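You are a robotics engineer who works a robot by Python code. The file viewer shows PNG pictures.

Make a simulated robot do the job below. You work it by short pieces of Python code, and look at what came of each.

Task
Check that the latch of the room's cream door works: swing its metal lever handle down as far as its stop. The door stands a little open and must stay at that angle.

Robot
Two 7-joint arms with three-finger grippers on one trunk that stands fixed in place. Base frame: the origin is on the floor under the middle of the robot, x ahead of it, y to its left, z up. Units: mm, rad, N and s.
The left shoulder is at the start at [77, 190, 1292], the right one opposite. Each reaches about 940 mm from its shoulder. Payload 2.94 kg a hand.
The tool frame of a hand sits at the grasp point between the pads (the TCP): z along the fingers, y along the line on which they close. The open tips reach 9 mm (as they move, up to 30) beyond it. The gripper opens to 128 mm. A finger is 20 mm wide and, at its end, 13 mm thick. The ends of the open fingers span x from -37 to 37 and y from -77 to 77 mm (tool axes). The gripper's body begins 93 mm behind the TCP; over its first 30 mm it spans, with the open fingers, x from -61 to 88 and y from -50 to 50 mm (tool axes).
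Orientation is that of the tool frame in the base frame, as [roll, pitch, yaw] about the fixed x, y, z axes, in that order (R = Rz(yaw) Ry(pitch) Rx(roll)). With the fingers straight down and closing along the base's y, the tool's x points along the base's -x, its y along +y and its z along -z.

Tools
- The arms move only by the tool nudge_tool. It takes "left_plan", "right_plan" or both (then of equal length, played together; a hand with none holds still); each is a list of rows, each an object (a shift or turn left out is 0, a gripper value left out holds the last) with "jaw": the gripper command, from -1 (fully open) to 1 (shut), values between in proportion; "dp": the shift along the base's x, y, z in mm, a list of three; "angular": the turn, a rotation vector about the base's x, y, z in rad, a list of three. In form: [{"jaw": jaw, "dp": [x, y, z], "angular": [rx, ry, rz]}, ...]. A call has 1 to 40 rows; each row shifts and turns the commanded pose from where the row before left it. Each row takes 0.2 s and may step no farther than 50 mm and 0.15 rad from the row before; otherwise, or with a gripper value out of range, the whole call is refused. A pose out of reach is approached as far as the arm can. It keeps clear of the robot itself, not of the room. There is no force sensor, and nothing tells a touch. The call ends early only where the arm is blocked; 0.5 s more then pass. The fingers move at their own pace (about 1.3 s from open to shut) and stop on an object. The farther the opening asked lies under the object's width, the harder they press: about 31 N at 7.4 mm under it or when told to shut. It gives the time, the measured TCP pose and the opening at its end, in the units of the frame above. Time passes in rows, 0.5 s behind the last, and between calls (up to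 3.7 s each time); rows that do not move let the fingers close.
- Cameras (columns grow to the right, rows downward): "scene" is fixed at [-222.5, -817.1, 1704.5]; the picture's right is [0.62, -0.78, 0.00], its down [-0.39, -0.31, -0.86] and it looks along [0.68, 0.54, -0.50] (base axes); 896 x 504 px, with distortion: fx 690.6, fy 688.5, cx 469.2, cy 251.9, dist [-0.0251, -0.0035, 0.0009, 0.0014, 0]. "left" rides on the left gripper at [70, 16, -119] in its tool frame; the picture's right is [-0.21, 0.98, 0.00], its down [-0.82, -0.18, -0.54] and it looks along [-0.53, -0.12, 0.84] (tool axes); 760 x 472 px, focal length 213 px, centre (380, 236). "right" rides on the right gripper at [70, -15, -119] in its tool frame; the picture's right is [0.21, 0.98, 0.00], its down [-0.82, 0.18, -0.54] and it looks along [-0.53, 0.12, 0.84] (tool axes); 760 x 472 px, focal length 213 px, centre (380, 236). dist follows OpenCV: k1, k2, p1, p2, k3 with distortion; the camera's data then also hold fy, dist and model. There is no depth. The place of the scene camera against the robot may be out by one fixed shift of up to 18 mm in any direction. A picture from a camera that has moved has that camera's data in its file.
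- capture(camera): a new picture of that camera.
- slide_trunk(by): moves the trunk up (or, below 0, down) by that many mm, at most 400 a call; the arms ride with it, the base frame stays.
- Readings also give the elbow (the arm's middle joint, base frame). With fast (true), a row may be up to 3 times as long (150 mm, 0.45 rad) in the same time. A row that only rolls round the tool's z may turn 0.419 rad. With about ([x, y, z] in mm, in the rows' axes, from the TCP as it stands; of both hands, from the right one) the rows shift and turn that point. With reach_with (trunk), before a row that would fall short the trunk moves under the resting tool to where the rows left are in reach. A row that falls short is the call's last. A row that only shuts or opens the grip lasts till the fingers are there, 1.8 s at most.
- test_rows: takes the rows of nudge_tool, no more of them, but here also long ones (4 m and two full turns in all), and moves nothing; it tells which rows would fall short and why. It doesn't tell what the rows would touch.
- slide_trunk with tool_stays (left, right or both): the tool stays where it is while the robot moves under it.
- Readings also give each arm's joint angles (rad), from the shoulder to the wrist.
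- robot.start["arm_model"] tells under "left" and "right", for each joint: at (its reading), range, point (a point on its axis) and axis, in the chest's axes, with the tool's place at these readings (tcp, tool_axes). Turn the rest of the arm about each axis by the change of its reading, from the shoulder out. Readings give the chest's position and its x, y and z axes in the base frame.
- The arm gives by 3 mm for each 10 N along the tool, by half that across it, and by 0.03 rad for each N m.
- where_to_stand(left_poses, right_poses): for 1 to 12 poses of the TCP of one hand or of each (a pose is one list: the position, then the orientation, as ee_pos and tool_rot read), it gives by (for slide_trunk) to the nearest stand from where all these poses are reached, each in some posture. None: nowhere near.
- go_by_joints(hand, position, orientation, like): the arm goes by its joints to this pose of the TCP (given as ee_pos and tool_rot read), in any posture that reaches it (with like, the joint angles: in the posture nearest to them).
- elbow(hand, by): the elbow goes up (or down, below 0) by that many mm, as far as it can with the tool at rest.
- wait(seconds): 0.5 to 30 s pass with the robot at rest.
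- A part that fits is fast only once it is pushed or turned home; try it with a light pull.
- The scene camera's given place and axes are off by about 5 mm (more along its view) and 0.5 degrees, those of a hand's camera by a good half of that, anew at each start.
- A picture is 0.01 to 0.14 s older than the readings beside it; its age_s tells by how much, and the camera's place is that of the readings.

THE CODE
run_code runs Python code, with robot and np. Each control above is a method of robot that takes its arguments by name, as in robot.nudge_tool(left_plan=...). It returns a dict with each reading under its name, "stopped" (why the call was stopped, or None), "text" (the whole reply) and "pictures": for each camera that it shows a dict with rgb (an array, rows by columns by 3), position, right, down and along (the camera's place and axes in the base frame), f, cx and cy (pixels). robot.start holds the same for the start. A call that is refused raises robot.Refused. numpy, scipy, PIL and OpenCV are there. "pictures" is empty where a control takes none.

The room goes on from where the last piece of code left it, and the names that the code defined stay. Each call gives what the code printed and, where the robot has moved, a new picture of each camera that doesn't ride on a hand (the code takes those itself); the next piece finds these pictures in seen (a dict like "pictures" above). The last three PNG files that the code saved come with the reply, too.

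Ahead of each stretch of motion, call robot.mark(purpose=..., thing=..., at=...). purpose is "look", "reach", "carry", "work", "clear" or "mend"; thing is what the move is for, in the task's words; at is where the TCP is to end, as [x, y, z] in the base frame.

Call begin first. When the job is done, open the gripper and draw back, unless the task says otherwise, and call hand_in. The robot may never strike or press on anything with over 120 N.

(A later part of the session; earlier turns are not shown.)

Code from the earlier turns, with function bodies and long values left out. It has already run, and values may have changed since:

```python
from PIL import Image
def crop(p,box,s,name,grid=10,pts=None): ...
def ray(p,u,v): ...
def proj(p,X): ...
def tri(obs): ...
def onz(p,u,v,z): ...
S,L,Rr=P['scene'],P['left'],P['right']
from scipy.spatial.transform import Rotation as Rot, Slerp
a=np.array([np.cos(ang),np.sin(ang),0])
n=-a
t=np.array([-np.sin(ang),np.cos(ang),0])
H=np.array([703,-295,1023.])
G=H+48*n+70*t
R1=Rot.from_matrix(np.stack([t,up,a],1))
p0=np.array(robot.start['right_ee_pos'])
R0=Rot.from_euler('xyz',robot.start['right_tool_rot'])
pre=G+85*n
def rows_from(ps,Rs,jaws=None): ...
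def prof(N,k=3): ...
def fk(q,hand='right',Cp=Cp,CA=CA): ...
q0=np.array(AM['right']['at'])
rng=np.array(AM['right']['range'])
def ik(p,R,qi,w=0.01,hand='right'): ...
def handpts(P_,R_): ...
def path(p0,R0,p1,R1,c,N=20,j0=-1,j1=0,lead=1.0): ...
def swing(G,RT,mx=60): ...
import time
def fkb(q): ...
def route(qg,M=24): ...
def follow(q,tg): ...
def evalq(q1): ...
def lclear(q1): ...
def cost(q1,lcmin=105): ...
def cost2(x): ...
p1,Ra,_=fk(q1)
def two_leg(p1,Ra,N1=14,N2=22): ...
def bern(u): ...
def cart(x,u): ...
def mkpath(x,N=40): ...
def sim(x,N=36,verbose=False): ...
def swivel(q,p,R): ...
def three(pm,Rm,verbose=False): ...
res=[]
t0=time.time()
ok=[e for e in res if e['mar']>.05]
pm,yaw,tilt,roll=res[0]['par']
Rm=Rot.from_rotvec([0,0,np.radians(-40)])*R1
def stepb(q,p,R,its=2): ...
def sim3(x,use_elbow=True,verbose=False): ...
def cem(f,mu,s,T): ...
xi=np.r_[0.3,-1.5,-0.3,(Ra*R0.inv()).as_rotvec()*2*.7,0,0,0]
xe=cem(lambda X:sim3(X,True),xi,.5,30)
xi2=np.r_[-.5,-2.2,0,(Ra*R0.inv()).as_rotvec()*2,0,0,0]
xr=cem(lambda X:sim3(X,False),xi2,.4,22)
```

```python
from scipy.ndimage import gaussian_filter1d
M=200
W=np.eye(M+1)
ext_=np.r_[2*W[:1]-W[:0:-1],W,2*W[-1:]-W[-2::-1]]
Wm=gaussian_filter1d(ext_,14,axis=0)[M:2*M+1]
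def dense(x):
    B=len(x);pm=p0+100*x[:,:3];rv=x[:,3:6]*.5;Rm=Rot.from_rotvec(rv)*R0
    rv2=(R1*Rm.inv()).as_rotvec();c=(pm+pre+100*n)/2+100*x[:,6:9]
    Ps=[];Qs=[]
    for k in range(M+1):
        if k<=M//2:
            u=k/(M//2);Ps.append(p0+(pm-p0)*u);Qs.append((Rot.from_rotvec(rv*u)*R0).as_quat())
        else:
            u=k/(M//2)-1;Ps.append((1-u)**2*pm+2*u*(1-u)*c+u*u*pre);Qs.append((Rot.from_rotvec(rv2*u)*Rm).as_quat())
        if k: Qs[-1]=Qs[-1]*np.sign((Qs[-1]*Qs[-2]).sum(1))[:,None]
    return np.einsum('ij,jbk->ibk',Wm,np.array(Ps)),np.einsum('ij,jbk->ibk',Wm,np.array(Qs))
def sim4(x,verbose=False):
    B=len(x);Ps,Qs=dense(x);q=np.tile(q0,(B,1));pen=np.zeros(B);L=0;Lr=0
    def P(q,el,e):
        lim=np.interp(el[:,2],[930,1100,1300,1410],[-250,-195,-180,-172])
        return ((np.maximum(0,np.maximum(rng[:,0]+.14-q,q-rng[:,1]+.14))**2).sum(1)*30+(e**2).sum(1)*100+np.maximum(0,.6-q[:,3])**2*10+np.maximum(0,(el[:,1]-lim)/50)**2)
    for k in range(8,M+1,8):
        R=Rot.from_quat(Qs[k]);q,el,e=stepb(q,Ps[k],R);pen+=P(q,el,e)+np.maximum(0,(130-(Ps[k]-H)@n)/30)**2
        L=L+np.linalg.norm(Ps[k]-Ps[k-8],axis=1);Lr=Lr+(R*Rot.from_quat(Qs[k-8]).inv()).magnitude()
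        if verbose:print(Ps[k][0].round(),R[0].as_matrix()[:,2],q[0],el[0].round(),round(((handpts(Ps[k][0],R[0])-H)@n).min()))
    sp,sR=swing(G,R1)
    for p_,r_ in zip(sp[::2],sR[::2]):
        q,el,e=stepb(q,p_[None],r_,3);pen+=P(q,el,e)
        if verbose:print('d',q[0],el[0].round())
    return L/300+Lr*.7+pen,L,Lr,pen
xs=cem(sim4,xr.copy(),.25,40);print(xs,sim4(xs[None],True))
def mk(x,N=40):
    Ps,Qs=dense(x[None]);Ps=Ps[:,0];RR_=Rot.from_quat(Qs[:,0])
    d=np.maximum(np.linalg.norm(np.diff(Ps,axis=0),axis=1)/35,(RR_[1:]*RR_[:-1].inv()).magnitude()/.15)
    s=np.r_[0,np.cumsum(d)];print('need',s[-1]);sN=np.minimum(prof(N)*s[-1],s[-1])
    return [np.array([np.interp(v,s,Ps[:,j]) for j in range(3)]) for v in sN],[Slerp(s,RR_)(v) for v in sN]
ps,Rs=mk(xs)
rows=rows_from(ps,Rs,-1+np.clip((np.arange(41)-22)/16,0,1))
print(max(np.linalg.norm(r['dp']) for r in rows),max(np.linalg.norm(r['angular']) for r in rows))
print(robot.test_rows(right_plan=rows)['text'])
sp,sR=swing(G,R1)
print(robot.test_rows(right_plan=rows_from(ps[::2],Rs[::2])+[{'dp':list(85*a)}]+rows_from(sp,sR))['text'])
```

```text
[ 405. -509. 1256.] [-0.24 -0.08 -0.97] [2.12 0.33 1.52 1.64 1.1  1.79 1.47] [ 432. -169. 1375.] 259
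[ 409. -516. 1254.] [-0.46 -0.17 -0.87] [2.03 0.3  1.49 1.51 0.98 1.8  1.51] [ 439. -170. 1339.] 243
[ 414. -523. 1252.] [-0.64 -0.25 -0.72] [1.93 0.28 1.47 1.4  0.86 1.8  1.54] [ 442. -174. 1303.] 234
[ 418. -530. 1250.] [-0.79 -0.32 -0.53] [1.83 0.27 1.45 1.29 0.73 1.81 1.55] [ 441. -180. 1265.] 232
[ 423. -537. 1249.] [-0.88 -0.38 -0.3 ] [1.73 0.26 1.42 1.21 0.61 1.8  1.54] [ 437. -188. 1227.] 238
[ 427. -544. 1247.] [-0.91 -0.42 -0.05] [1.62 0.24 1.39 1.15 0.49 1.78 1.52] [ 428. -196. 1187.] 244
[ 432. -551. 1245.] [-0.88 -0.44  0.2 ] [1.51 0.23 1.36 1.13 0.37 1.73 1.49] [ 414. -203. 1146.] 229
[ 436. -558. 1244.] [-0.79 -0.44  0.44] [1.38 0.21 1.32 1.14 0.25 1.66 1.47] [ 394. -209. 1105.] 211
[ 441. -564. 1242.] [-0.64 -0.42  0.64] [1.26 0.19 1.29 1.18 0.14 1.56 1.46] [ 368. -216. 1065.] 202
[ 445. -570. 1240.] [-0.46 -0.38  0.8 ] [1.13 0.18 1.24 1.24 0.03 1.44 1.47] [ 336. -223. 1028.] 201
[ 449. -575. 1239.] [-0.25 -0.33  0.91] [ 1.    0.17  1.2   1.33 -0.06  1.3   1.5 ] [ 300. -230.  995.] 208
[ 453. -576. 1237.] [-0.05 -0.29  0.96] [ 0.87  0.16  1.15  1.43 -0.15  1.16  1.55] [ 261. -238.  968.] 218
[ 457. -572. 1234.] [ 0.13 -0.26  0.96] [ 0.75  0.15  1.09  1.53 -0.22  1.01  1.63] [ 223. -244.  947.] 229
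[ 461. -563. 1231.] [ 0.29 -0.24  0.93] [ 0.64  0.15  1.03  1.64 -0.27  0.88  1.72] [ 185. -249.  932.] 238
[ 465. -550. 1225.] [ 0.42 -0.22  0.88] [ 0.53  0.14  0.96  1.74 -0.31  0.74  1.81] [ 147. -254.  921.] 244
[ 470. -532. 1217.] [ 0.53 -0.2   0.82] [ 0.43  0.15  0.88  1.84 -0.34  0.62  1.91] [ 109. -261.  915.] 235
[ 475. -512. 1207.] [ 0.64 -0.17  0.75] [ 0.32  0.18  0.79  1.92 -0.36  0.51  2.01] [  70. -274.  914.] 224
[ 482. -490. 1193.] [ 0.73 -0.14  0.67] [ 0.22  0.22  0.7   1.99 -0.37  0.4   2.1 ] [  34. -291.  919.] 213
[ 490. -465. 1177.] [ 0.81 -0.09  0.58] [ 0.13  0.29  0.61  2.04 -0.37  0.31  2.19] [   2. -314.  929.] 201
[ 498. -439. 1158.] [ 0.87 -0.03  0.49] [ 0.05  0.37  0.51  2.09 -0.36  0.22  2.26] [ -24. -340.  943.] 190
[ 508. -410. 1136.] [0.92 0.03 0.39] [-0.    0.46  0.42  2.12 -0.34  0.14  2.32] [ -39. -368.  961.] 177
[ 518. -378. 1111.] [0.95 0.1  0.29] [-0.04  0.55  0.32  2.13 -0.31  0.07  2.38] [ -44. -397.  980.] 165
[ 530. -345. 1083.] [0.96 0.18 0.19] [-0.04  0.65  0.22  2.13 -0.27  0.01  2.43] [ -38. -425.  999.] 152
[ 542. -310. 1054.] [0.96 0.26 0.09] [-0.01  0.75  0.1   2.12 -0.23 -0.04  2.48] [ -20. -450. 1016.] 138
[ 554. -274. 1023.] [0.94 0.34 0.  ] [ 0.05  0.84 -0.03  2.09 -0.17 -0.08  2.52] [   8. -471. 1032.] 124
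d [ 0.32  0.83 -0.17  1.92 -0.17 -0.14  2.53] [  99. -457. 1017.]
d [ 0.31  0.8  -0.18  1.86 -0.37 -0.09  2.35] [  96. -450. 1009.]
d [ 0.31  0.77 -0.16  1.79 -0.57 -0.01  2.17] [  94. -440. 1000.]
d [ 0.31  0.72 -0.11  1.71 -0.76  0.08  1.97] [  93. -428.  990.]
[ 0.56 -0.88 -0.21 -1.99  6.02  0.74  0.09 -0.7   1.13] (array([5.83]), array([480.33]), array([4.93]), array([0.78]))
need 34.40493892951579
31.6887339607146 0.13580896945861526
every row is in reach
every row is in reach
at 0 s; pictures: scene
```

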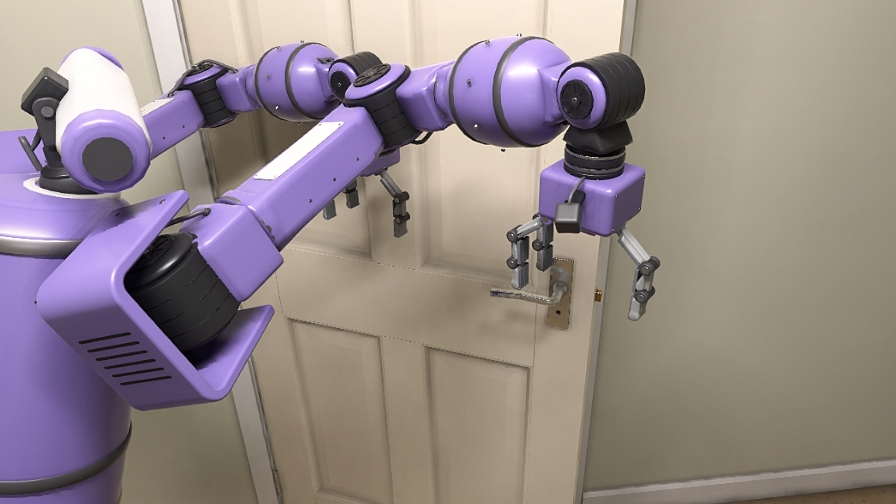

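```python
def ddoor(X):
    d=X-H;return np.hypot(np.maximum(d@n,0),np.maximum(-60-d@t,0))
def sim4(x,verbose=False):
    B=len(x);Ps,Qs=dense(x);q=np.tile(q0,(B,1));pen=np.zeros(B);L=0;Lr=0
    def P(q,el,e):
        lim=np.interp(el[:,2],[930,1100,1300,1410],[-245,-190,-176,-170])
        return ((np.maximum(0,np.maximum(rng[:,0]+.14-q,q-rng[:,1]+.14))**2).sum(1)*30+(e**2).sum(1)*100+np.maximum(0,.6-q[:,3])**2*10+np.maximum(0,(el[:,1]-lim)/50)**2)
    for k in range(8,M+1,8):
        R=Rot.from_quat(Qs[k]);q,el,e=stepb(q,Ps[k],R);pen+=P(q,el,e)+np.maximum(0,(130-(Ps[k]-H)@n)/30)**2
        wr=Ps[k]-238*R.as_matrix()[:,:,2]
        dw=np.minimum(ddoor(wr),ddoor(wr*.7+el*.3));pen+=np.maximum(0,(195-dw)/25)**2
        L=L+np.linalg.norm(Ps[k]-Ps[k-8],axis=1);Lr=Lr+(R*Rot.from_quat(Qs[k-8]).inv()).magnitude()
        if verbose:print(Ps[k][0].round(),R[0].as_matrix()[:,2],q[0],el[0].round(),round(((handpts(Ps[k][0],R[0])-H)@n).min()),dw.round())
    sp,sR=swing(G,R1)
    for p_,r_ in zip(sp[::2],sR[::2]):
        q,el,e=stepb(q,p_[None],r_,3);pen+=P(q,el,e)
        if verbose:print('d',q[0],el[0].round())
    return L/300+Lr*.7+pen,L,Lr,pen
xs2=cem(sim4,xs.copy(),.35,50);print(xs2,sim4(xs2[None],True))
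ps,Rs=mk(xs2)
rows=rows_from(ps,Rs,-1+np.clip((np.arange(41)-22)/16,0,1))
print(max(np.linalg.norm(r['dp']) for r in rows),max(np.linalg.norm(r['angular']) for r in rows))
print(robot.test_rows(right_plan=rows)['text'])
sp,sR=swing(G,R1)
print(robot.test_rows(right_plan=rows_from(ps[::2],Rs[::2])+[{'dp':list(85*a)}]+rows_from(sp,sR))['text'])
```

```text
[ 398. -517. 1256.] [-0.18 -0.1  -0.98] [2.14 0.34 1.51 1.69 1.14 1.76 1.42] [ 431. -173. 1381.] 272 [285.]
[ 395. -533. 1255.] [-0.34 -0.21 -0.92] [2.05 0.31 1.48 1.62 1.06 1.71 1.43] [ 437. -172. 1350.] 268 [256.]
[ 392. -549. 1254.] [-0.49 -0.31 -0.81] [1.96 0.29 1.45 1.57 0.99 1.66 1.44] [ 441. -172. 1315.] 269 [232.]
[ 389. -565. 1253.] [-0.62 -0.41 -0.68] [1.87 0.26 1.42 1.52 0.91 1.61 1.45] [ 441. -174. 1279.] 275 [213.]
[ 387. -581. 1252.] [-0.71 -0.49 -0.51] [1.77 0.24 1.39 1.49 0.84 1.54 1.46] [ 438. -177. 1240.] 282 [200.]
[ 384. -597. 1251.] [-0.77 -0.56 -0.32] [1.66 0.22 1.36 1.47 0.78 1.47 1.47] [ 431. -183. 1199.] 287 [194.]
[ 381. -613. 1249.] [-0.79 -0.6  -0.12] [1.54 0.21 1.33 1.45 0.71 1.4  1.48] [ 418. -191. 1158.] 298 [194.]
[ 378. -628. 1248.] [-0.77 -0.63  0.08] [1.42 0.21 1.3  1.45 0.65 1.32 1.51] [ 400. -202. 1117.] 312 [205.]
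[ 376. -644. 1247.] [-0.71 -0.64  0.28] [1.29 0.21 1.26 1.44 0.58 1.25 1.54] [ 376. -217. 1077.] 309 [226.]
[ 374. -657. 1245.] [-0.62 -0.63  0.46] [1.16 0.22 1.23 1.44 0.52 1.18 1.59] [ 346. -234. 1040.] 305 [254.]
[ 375. -665. 1243.] [-0.5  -0.6   0.62] [1.03 0.23 1.19 1.45 0.46 1.11 1.64] [ 311. -250. 1008.] 303 [286.]
[ 379. -665. 1239.] [-0.36 -0.57  0.74] [0.9  0.23 1.14 1.48 0.41 1.05 1.68] [ 273. -262.  980.] 300 [315.]
[ 388. -653. 1232.] [-0.2  -0.53  0.82] [0.78 0.21 1.08 1.53 0.35 0.98 1.73] [ 235. -264.  957.] 294 [336.]
[ 401. -629. 1223.] [-0.04 -0.5   0.87] [0.67 0.18 1.01 1.6  0.3  0.91 1.76] [ 196. -259.  938.] 283 [350.]
[ 418. -597. 1211.] [ 0.12 -0.46  0.88] [0.56 0.14 0.93 1.68 0.25 0.83 1.79] [ 158. -251.  924.] 270 [360.]
[ 436. -562. 1198.] [ 0.27 -0.42  0.87] [0.46 0.11 0.84 1.76 0.19 0.75 1.82] [ 120. -245.  915.] 253 [370.]
[ 453. -525. 1183.] [ 0.42 -0.36  0.83] [0.36 0.1  0.74 1.83 0.14 0.67 1.86] [  84. -244.  910.] 231 [378.]
[ 470. -490. 1167.] [ 0.56 -0.29  0.78] [0.27 0.12 0.64 1.89 0.1  0.58 1.89] [  50. -250.  910.] 207 [387.]
[ 485. -455. 1149.] [ 0.68 -0.22  0.7 ] [0.19 0.15 0.55 1.94 0.06 0.49 1.93] [  20. -263.  914.] 186 [394.]
[ 499. -422. 1131.] [ 0.78 -0.13  0.61] [0.12 0.21 0.45 1.99 0.03 0.39 1.97] [  -5. -285.  921.] 168 [399.]
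[ 512. -391. 1111.] [ 0.86 -0.04  0.51] [0.06 0.3  0.36 2.03 0.02 0.29 2.01] [ -23. -313.  933.] 154 [402.]
[ 524. -360. 1091.] [0.92 0.06 0.39] [0.02 0.41 0.27 2.06 0.02 0.19 2.05] [ -33. -348.  949.] 143 [401.]
[ 535. -331. 1069.] [0.95 0.15 0.26] [0.   0.53 0.19 2.08 0.04 0.09 2.1 ] [ -32. -386.  969.] 135 [396.]
[ 545. -302. 1046.] [0.96 0.25 0.13] [0.01 0.67 0.09 2.09 0.07 0.   2.16] [ -19. -426.  995.] 129 [386.]
[ 554. -274. 1023.] [0.94 0.34 0.  ] [ 0.05  0.82 -0.01  2.09  0.13 -0.08  2.21] [   5. -464. 1025.] 124 [371.]
d [ 0.31  0.79 -0.13  1.92  0.12 -0.14  2.2 ] [  96. -448. 1007.]
d [ 0.31  0.78 -0.16  1.86 -0.07 -0.08  2.03] [  94. -444. 1004.]
d [ 0.31  0.76 -0.16  1.79 -0.26 -0.01  1.85] [  94. -440. 1000.]
d [ 0.31  0.74 -0.13  1.71 -0.44  0.07  1.67] [  95. -435.  995.]
[-0.35 -1.99 -0.14 -2.53  4.53  0.85  0.93  0.68  0.45] (array([6.12]), array([656.78]), array([4.64]), array([0.69]))
need 31.554646439393057
29.063102467598423 0.12455781489234162
every row is in reach
every row is in reach
at 0 s; pictures: scene
```

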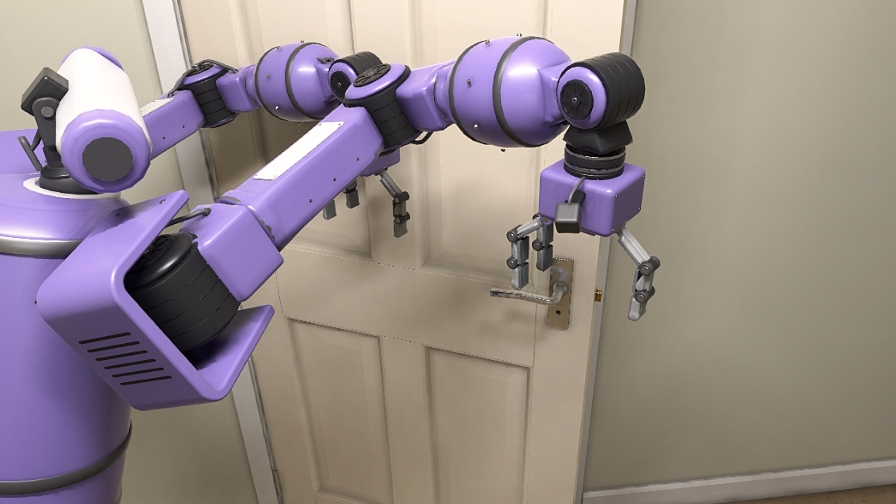

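```python
robot.mark(purpose='reach',thing='metal lever handle of the cream door',at=[float(x) for x in G])
r=robot.nudge_tool(right_plan=rows);print(r['text'])
cmdP=ps[-1].copy();cmdR=Rs[-1]
Pr1=robot.capture(camera='right')['pictures']['right'];print({k:v for k,v in Pr1.items() if k!='rgb'})
Pl1=robot.capture(camera='left')['pictures']['left']
Image.fromarray(Pr1['rgb']).resize((1520,944),Image.LANCZOS).save('a.png')
Image.fromarray(Pl1['rgb']).resize((1520,944),Image.LANCZOS).save('b.png')
```

```text
time_s: 8.9
left_ee_pos: [484.6, -50.7, 1174.9]
left_tool_rot: [3.141, -0.001, -3.138]
left_opening: 128.1
left_joint angles: [1.925, 0.738, -1.077, 1.782, 1.731, -1.775, 1.494]
left_elbow: [430.5, 273.9, 1340.5]
right_ee_pos: [554.3, -274.1, 1024.1]
right_tool_rot: [1.573, 0.001, 1.917]
right_opening: 64.4
right_joint angles: [0.054, 0.812, -0.003, 2.089, 0.288, -0.084, 2.044]
right_elbow: [11.3, -463.8, 1022.1]
right joints allow a turn about the tool's z of: [2.618, -6.283]
trunk travel left (down, up): [-483.0, 64.0]
chest position: [29.3, -0.1, 1279.7]
chest axes: [[0.9407, -0.0001, -0.3393], [0.0, 1.0, -0.0002], [0.3393, 0.0002, 0.9407]]
{'position': array([ 418.9, -248.9, 1010.4]), 'right': array([-0.07,  0.2 ,  0.98]), 'down': array([-0.23, -0.96,  0.18]), 'along': array([ 0.97, -0.21,  0.12]), 'f': 212.8, 'cx': 380.0, 'cy': 236.0, 'age_s': 0.02}
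at 9 s; pictures: scene, a.png, b.png
```

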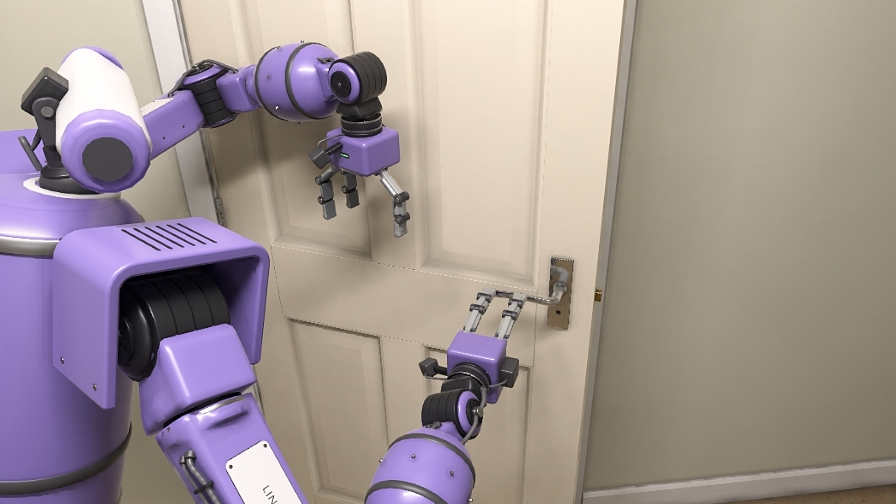

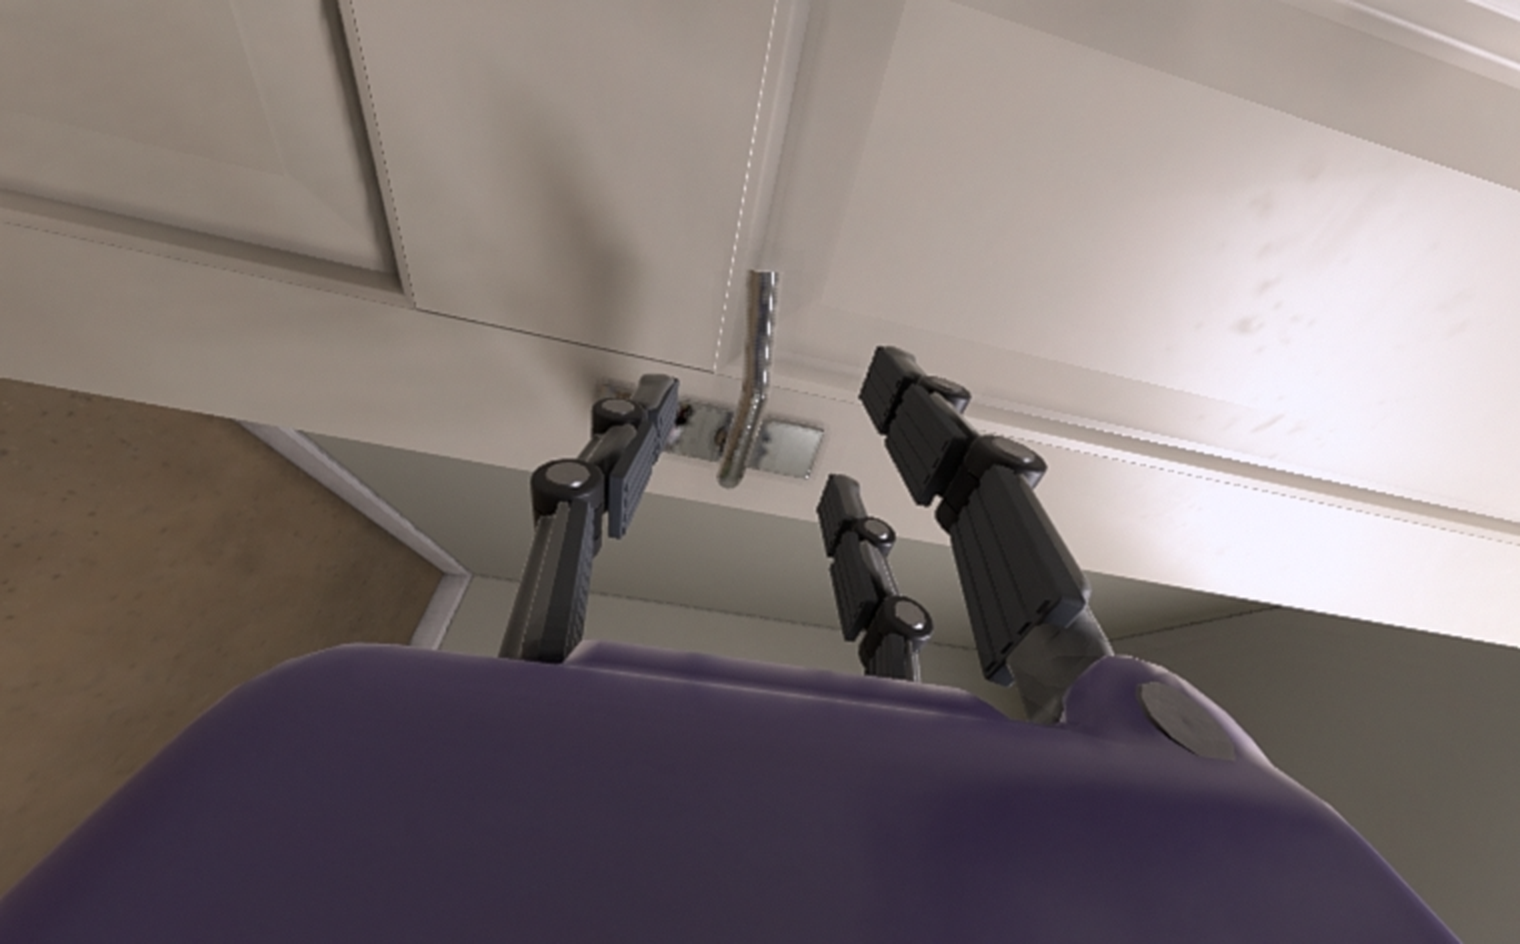

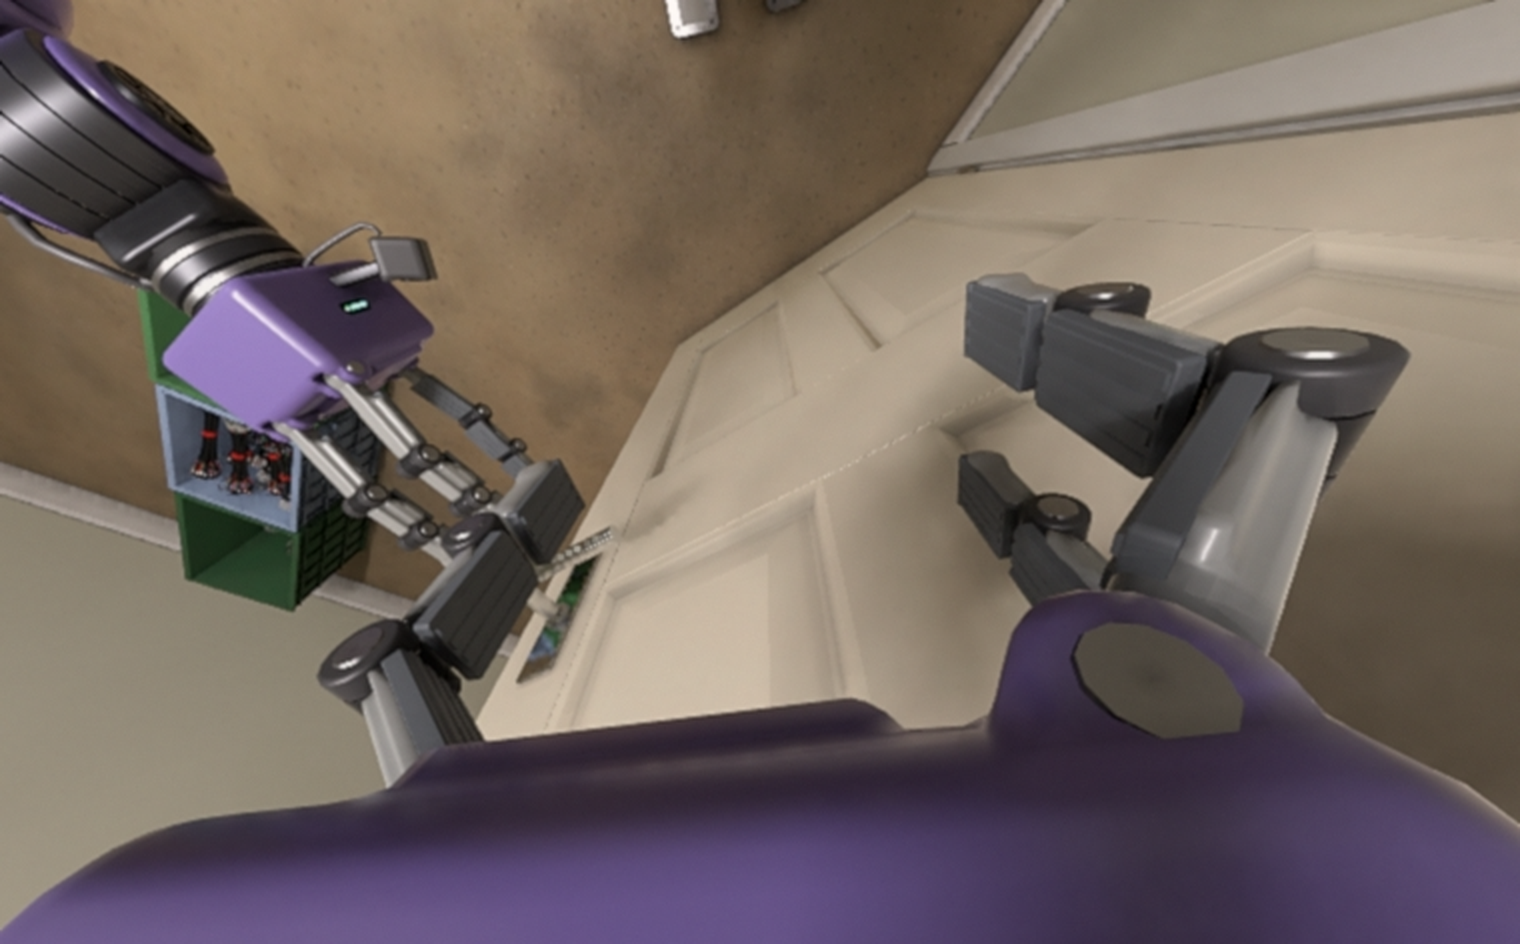

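```python
S1=seen['scene']
crop(Pr1,(290,120,430,260),8,'a.png')
crop(Pl1,(240,245,330,355),10,'b.png')
crop(S1,(460,245,615,350),8,'c.png')
```

```text
at 9 s; pictures: a.png, b.png, c.png
```

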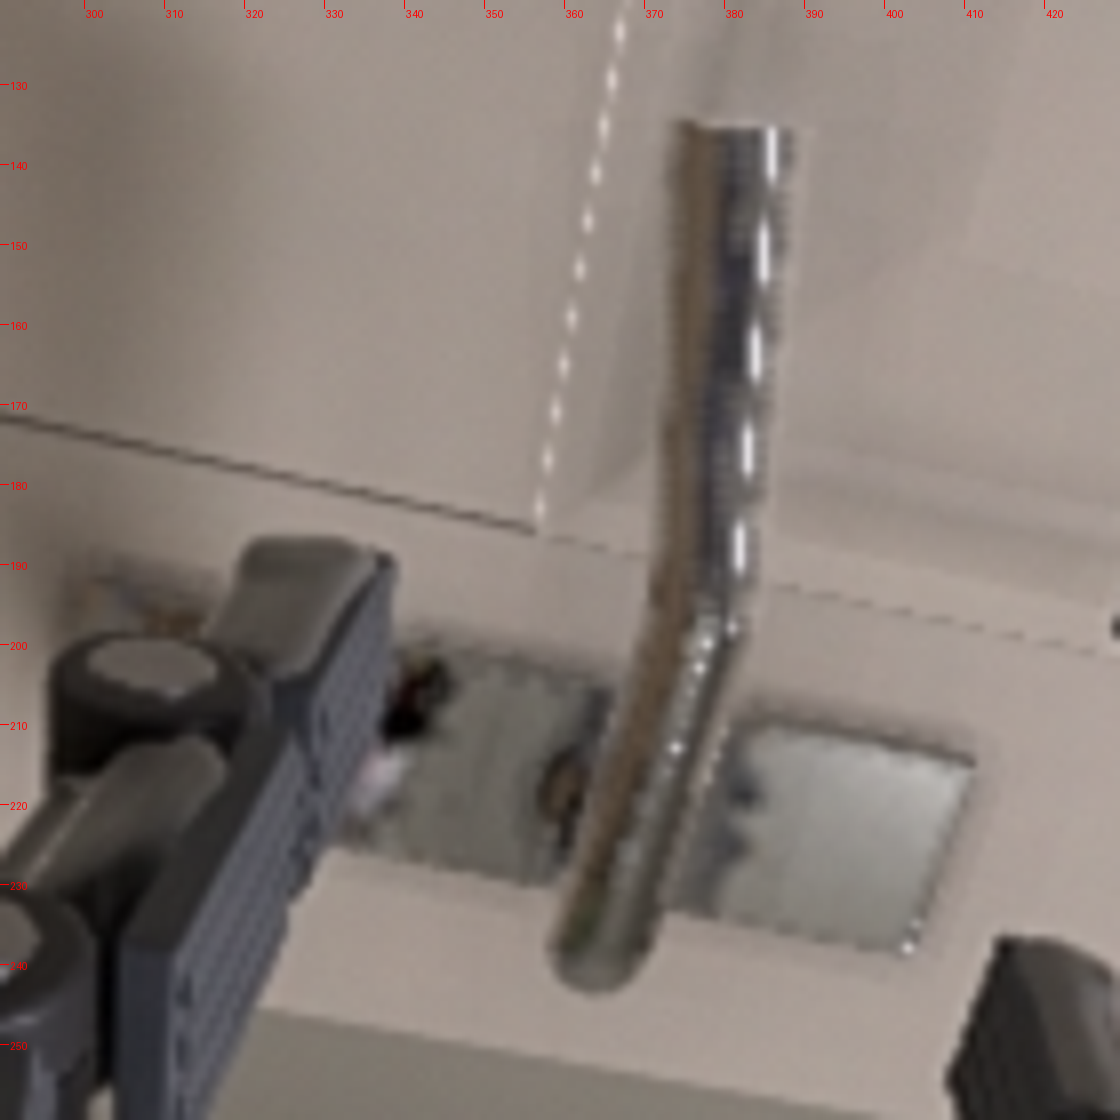

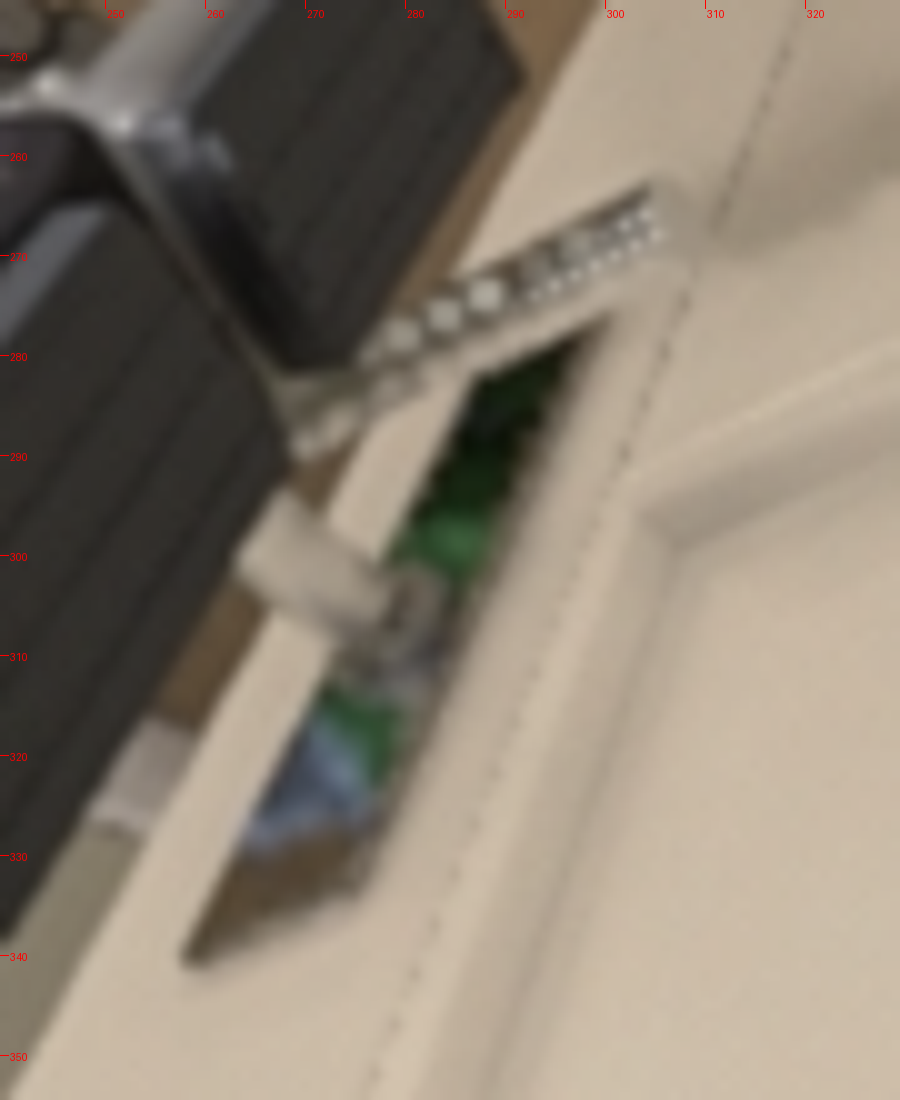

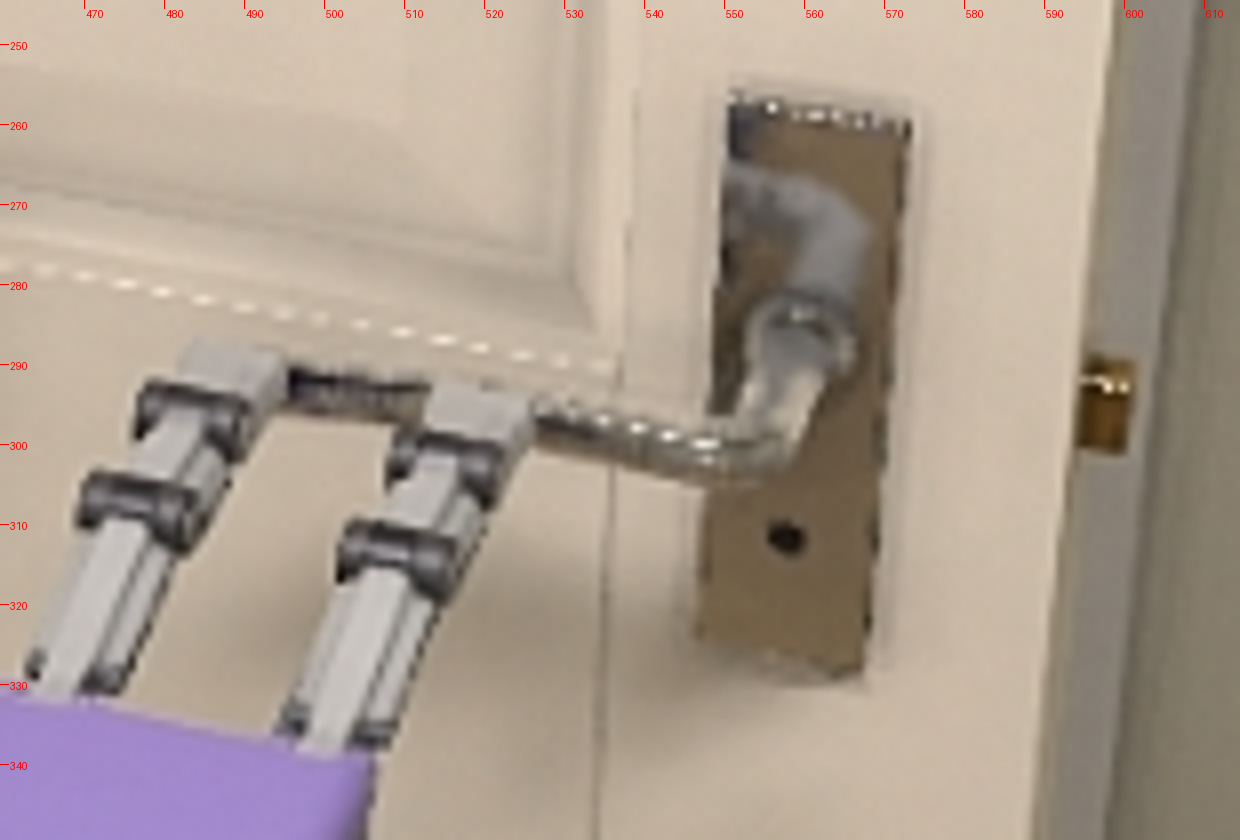

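```python
def D(X):X=np.array(X)-H;return np.array([X@t,X@n,X[2]])
feat={
'plate top free':[(S,573,260),(L,258,341),(Rr,430,321),(Pr1,403.5,238.7)],
'plate top hinge':[(S,551,257),(L,275.5,335),(Rr,448.5,319.5),(Pr1,411.2,214.6)],
'tip':[(S,490,292),(L,307,267),(Rr,485,280),(Pr1,381,135.2)],
'key':[(S,557.7,311.7),(Rr,429.7,282),(Pr1,341,207)],
}
for k,o in feat.items():
    X,e=tri(o);X2,e2=tri(o[1:]);X3,e3=tri(o[-2:]);print(k,D(X),e,'| hands',D(X2),e2,'| right',D(X3),e3)
def onplane(p,u,v,off):
    o,d=ray(p,u,v);return o+d*((H+off*n-o)@n)/(d@n)
for nm,(u,v) in dict(tipL=(373.3,135),tipR=(389,135.5),m1L=(372.6,170),m1R=(386.5,170),kinkL=(370.3,195),kinkR=(383.5,197),aL=(364.5,218),aR=(377.5,220),endL=(358.5,236),endR=(371,238),end=(364,243.5)).items():
    print(nm,D(onplane(Pr1,u,v,48)))
for nm,(u,v) in dict(hubL=(357,219),hubR=(384,222),tf=(403.5,238.7),th=(411.2,214.6)).items():print(nm,D(onplane(Pr1,u,v,0)))
# panel corners for the door's plane
print('panel corner',[D(x) if i==0 else x for i,x in enumerate(tri([(Pr1,356.7,186.2),(S1,536.7,290.7),(L,302,291)]))])
print('lower',[D(x) if i==0 else x for i,x in enumerate(tri([(Pr1,208,154),(S1,533,367),(Rr,436,249.5),(L,325,239)]))])
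```

```text
plate top free [-19.43  -2.86  58.3 ] [4.4, 3.5, 4.0, 2.6] | hands [-22.14  -4.75  57.9 ] [2.7, 1.8, 3.3] | right [-21.37  -6.73  56.3 ] [2.0, 2.0]
plate top hinge [20.45 -4.32 57.7 ] [4.6, 4.8, 3.1, 1.7] | hands [18.22 -6.38 57.8 ] [3.3, 2.4, 2.3] | right [19.29 -6.35 56.  ] [1.5, 1.5]
tip [115.52  47.94  -3.9 ] [6.2, 4.3, 2.3, 2.6] | hands [113.34  45.75  -3.9 ] [2.4, 1.4, 2.3] | right [114.66  44.11  -5.5 ] [1.0, 1.0]
key [  4.88   5.25 -45.8 ] [6.1, 9.1, 14.3] | hands [  5.39   2.84 -43.5 ] [11.6, 11.6] | right [  5.39   2.84 -43.5 ] [11.6, 11.6]
tipL [113.03  48.   -12.73]
tipR [115.57  48.     0.71]
m1L [83.26 48.   -7.41]
m1R [86.09 48.    5.46]
kinkL [58.18 48.   -4.76]
kinkR [58.95 48.    8.76]
aL [31.07 48.   -5.88]
aR [31.69 48.    8.32]
endL [ 6.87 48.   -8.48]
endR [ 7.25 48.    5.92]
end [-2.02 48.   -0.56]
hubL [  1.72   0.   -13.82]
hubR [ 5.01  0.   22.45]
tf [-15.37  -0.    55.48]
th [23.57  0.   55.  ]
panel corner [array([ 45.94,  -3.23, -20.8 ]), [0.9, 1.0, 0.8]]
lower [array([  46.85,   -6.32, -201.3 ]), [5.6, 2.4, 1.3, 3.8]]
at 9 s; pictures: none, as the robot has not moved
```

```python
Pm=np.array(r['right_ee_pos']);Rm_=Rot.from_euler('xyz',r['right_tool_rot'])
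def intool(p,u,v,ax,val):
    o,d=ray(p,u,v);o=Rm_.inv().apply(o-Pm);d=Rm_.inv().apply(d);return o+d*(val-o[ax])/d[ax]
for u,v in [(439,174),(430,199),(440,216),(449,193)]:print('top pad',intool(Pr1,u,v,1,32.2))
for u,v in [(339,189),(338,209),(331,222),(327,206)]:print('low pad',intool(Pr1,u,v,1,-32.2))
crop(Pr1,(400,160,500,270),8,'a.png')
Hs=H+np.array([0,0,-1.])
G2=H+80*t+(46+10)*n+np.array([0,0,-1.])
RG=Rot.from_rotvec(n*np.radians(7))*R1
ps,Rs,rows=path(cmdP,cmdR,G2,RG,G2+45*n,N=8,j0=0,j1=0.35)
rows+=[{'jaw':1.0}]
pp=[G2];RR=[RG]
for th in np.radians(np.arange(5,66,5)):
    Q=Rot.from_rotvec(n*th);pp.append(Hs+Q.apply(G2-Hs));RR.append(Q*RG)
print(G2,robot.test_rows(right_plan=rows+rows_from(pp,RR))['text'])
```

```text
top pad [38.19 32.2  18.21]
top pad [20.74 32.2  17.77]
top pad [21.75 32.2  -9.41]
top pad [35.74 32.2  -8.7 ]
low pad [  5.52 -32.2   40.28]
low pad [-16.97 -32.2   50.52]
low pad [-10.36 -32.2   15.43]
low pad [ 13.42 -32.2   -7.81]
[ 623.11 -238.84 1022.  ] every row is in reach
at 9 s; pictures: scene, a.png
```

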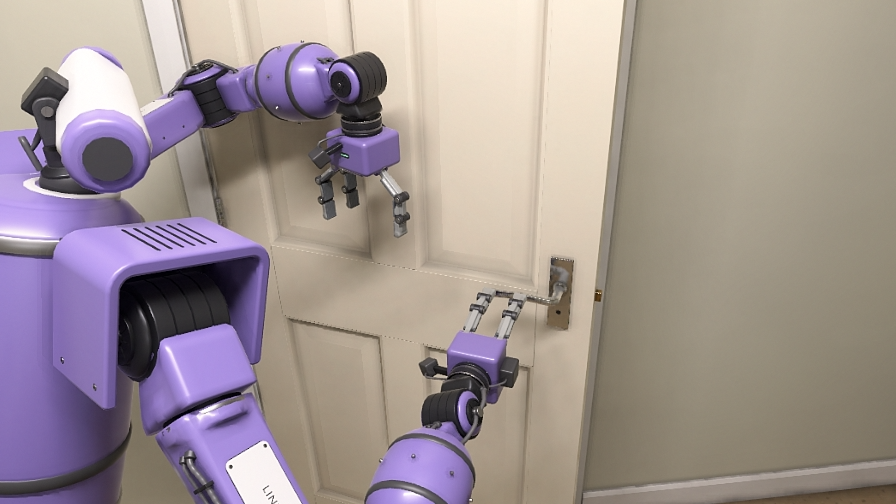

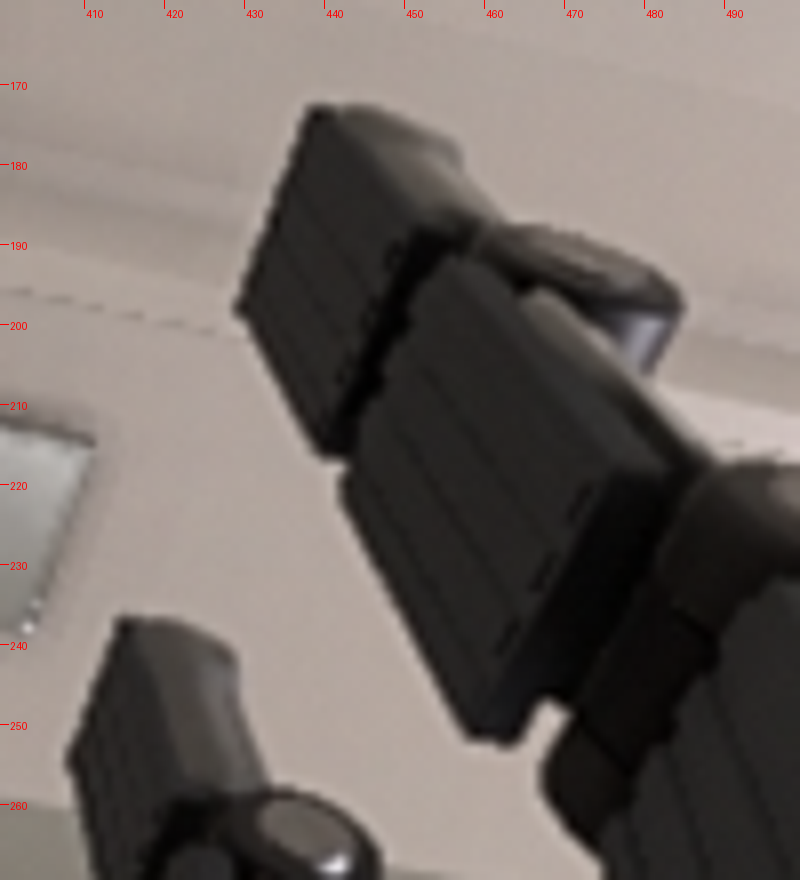

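```python
G2=H+80*t+58*n+np.array([0,0,-2.5])
ps,Rs,rows=path(cmdP,cmdR,G2,RG,G2+45*n,N=8,j0=0,j1=0.4)
robot.mark(purpose='reach',thing='metal lever handle of the cream door',at=[float(x) for x in G2])
r=robot.nudge_tool(right_plan=rows);print(r['text'])
cmdP=ps[-1].copy();cmdR=Rs[-1];print(cmdP,cmdR.as_euler('xyz'))
Pr2=robot.capture(camera='right')['pictures']['right']
Pl2=robot.capture(camera='left')['pictures']['left']
crop(Pr2,(310,130,470,320),6,'a.png')
crop(Pl2,(200,210,340,355),7,'b.png')
S2=robot.capture(camera='scene')['pictures']['scene']
crop(S2,(460,245,615,350),8,'c.png')
```

```text
time_s: 11.0
left_ee_pos: [484.7, -51.1, 1174.8]
left_tool_rot: [3.141, -0.001, -3.138]
left_opening: 128.1
left_joint angles: [1.925, 0.737, -1.077, 1.782, 1.731, -1.775, 1.494]
left_elbow: [430.5, 273.9, 1340.5]
right_ee_pos: [620.6, -237.9, 1021.6]
right_tool_rot: [1.569, 0.125, 1.92]
right_opening: 38.4
right_joint angles: [0.278, 0.752, -0.113, 1.96, 0.22, -0.154, 1.943]
right_elbow: [82.8, -438.6, 1000.2]
right joints allow a turn about the tool's z of: [2.793, -6.283]
trunk travel left (down, up): [-483.0, 64.0]
chest position: [29.5, -0.4, 1279.7]
chest axes: [[0.9406, 0.0, -0.3395], [0.0, 1.0, 0.0], [0.3395, 0.0, 0.9406]]
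[ 621.23 -239.52 1020.5 ] [1.57 0.12 1.92]
at 11 s; pictures: scene, a.png, b.png, c.png
```

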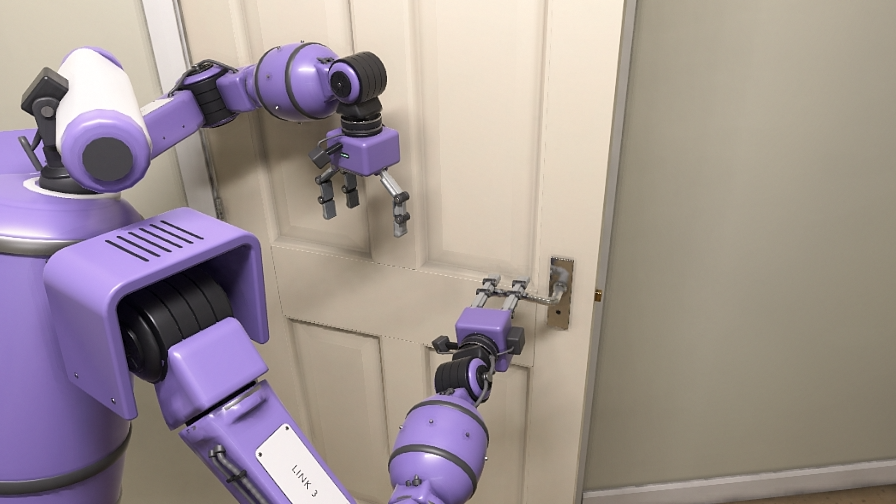

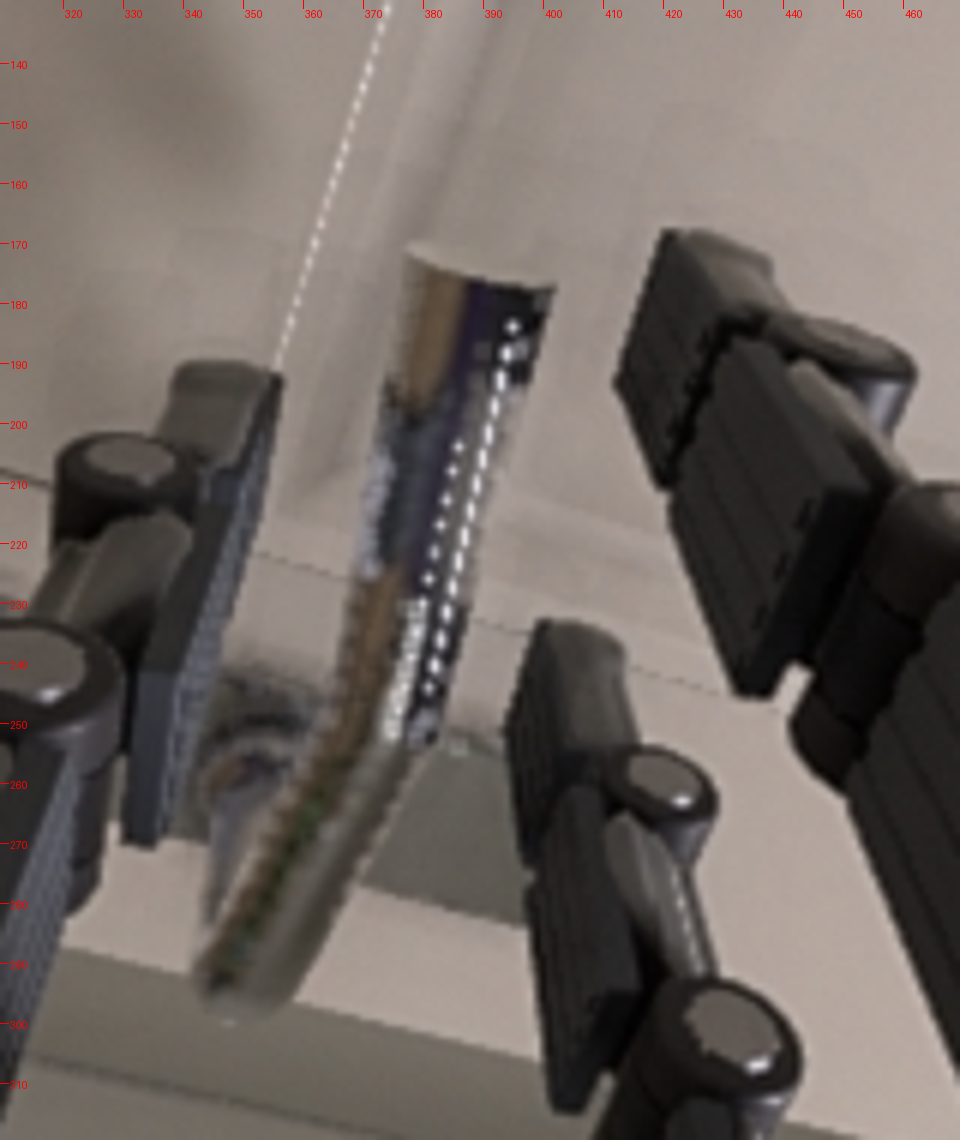

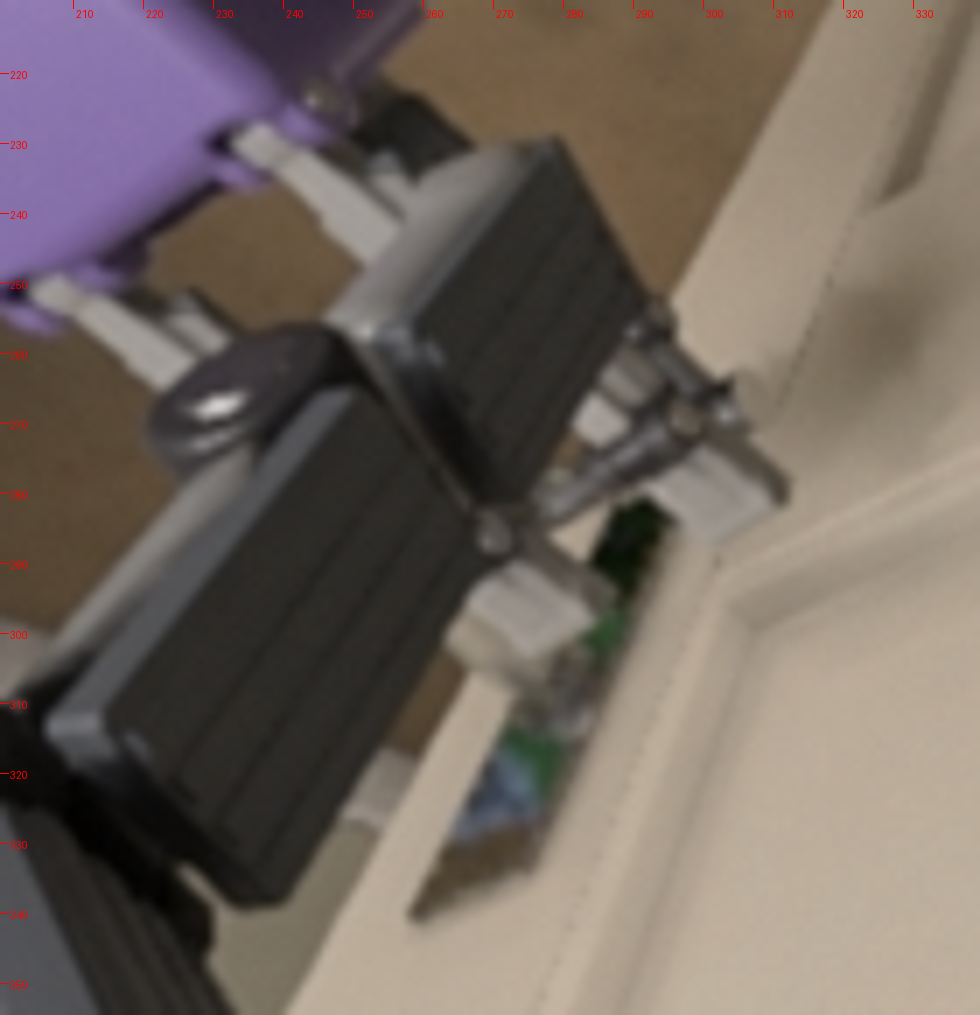

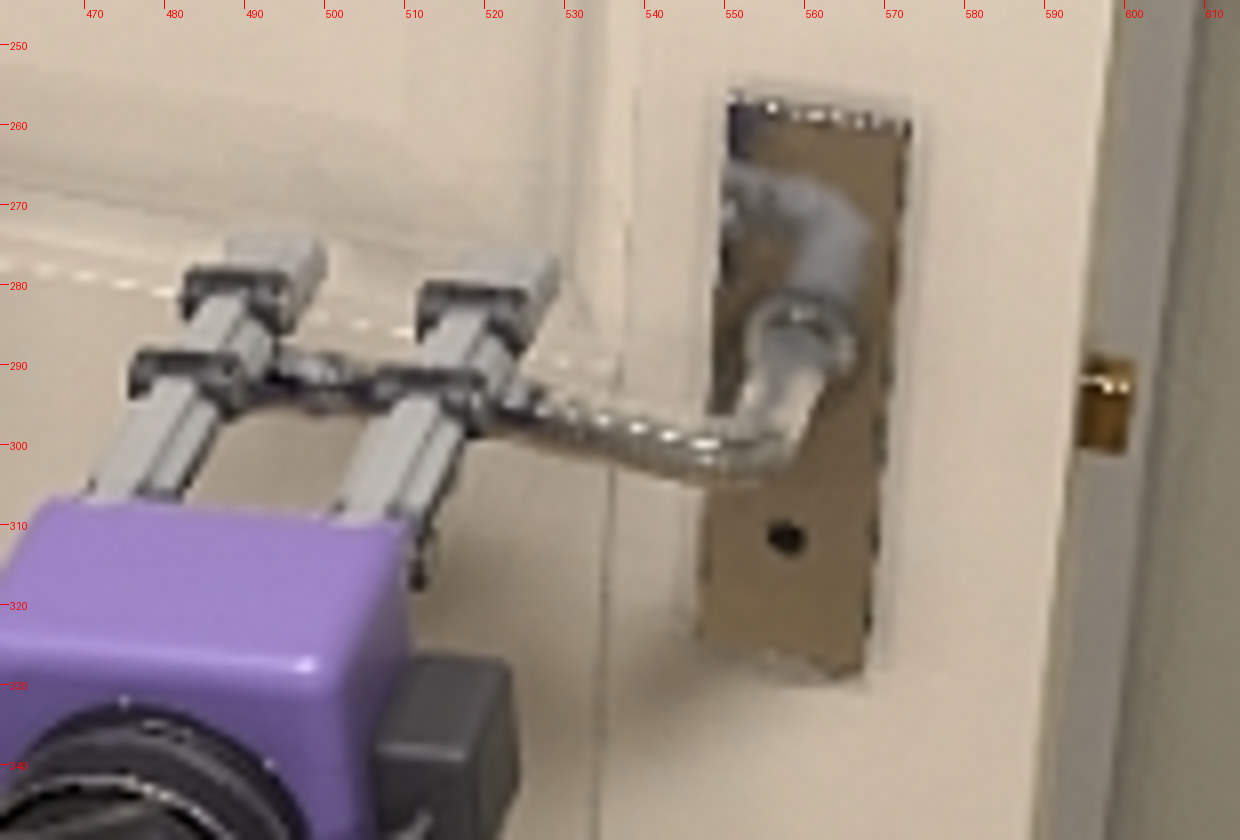

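```python
Pm=np.array(r['right_ee_pos']);Rm_=Rot.from_euler('xyz',r['right_tool_rot'])
T=lambda X:Rm_.inv().apply(np.array(X)-Pm)
for nm,o in dict(tip=[(Pr1,381,135.2),(Pr2,389.5,174.5),(L,307,267),(Rr,485,280)],tip2=[(Pr1,381,135.2),(Pr2,389.5,174.5)],kink=[(Pr1,377,196),(Pr2,373.5,250)],end=[(Pr1,364.5,237),(Pr2,350.5,293)]).items():
    X,e=tri(o);print(nm,D(X),T(X),e)
for u,v in [(420,168),(412,193),(399,233),(394,252),(356.5,192)]:print('tips',intool(Pr2,u,v,2,29))
for u,v in [(429,186),(420,210)]:print('pad base',intool(Pr2,u,v,2,0))
for u,v in [(377,172),(402,178),(373,200),(395,202),(368.5,225),(389,227),(364.5,248),(383,251)]:print('bar',intool(Pr2,u,v,2,12))
```

```text
tip [113.54  44.83  -5.2 ] [32.    0.17 13.27] [1.0, 2.3, 3.5, 1.8]
tip2 [112.85  37.64  -6.  ] [31.4  -0.73 20.47] [0.3, 0.3]
kink [57.65 46.13  1.9 ] [-24.34   0.25  11.87] [0.4, 0.4]
end [ 3.73 43.21 -1.7 ] [-77.39 -10.05  14.67] [0.4, 0.4]
tips [37.56 19.08 29.  ]
tips [19.26 19.02 29.  ]
tips [-15.74  18.74  29.  ]
tips [-35.25  19.57  29.  ]
tips [ 11.38 -20.39  29.  ]
pad base [35.4  20.38  0.  ]
pad base [19.88 20.09  0.  ]
bar [33.43 -9.69 12.  ]
bar [33.14  6.11 12.  ]
bar [15.06 -8.47 12.  ]
bar [16.78  5.91 12.  ]
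bar [-4.02 -7.85 12.  ]
bar [-2.51  6.56 12.  ]
bar [-24.18  -7.1   12.  ]
bar [-23.93   7.09  12.  ]
at 11 s; pictures: none, as the robot has not moved
```

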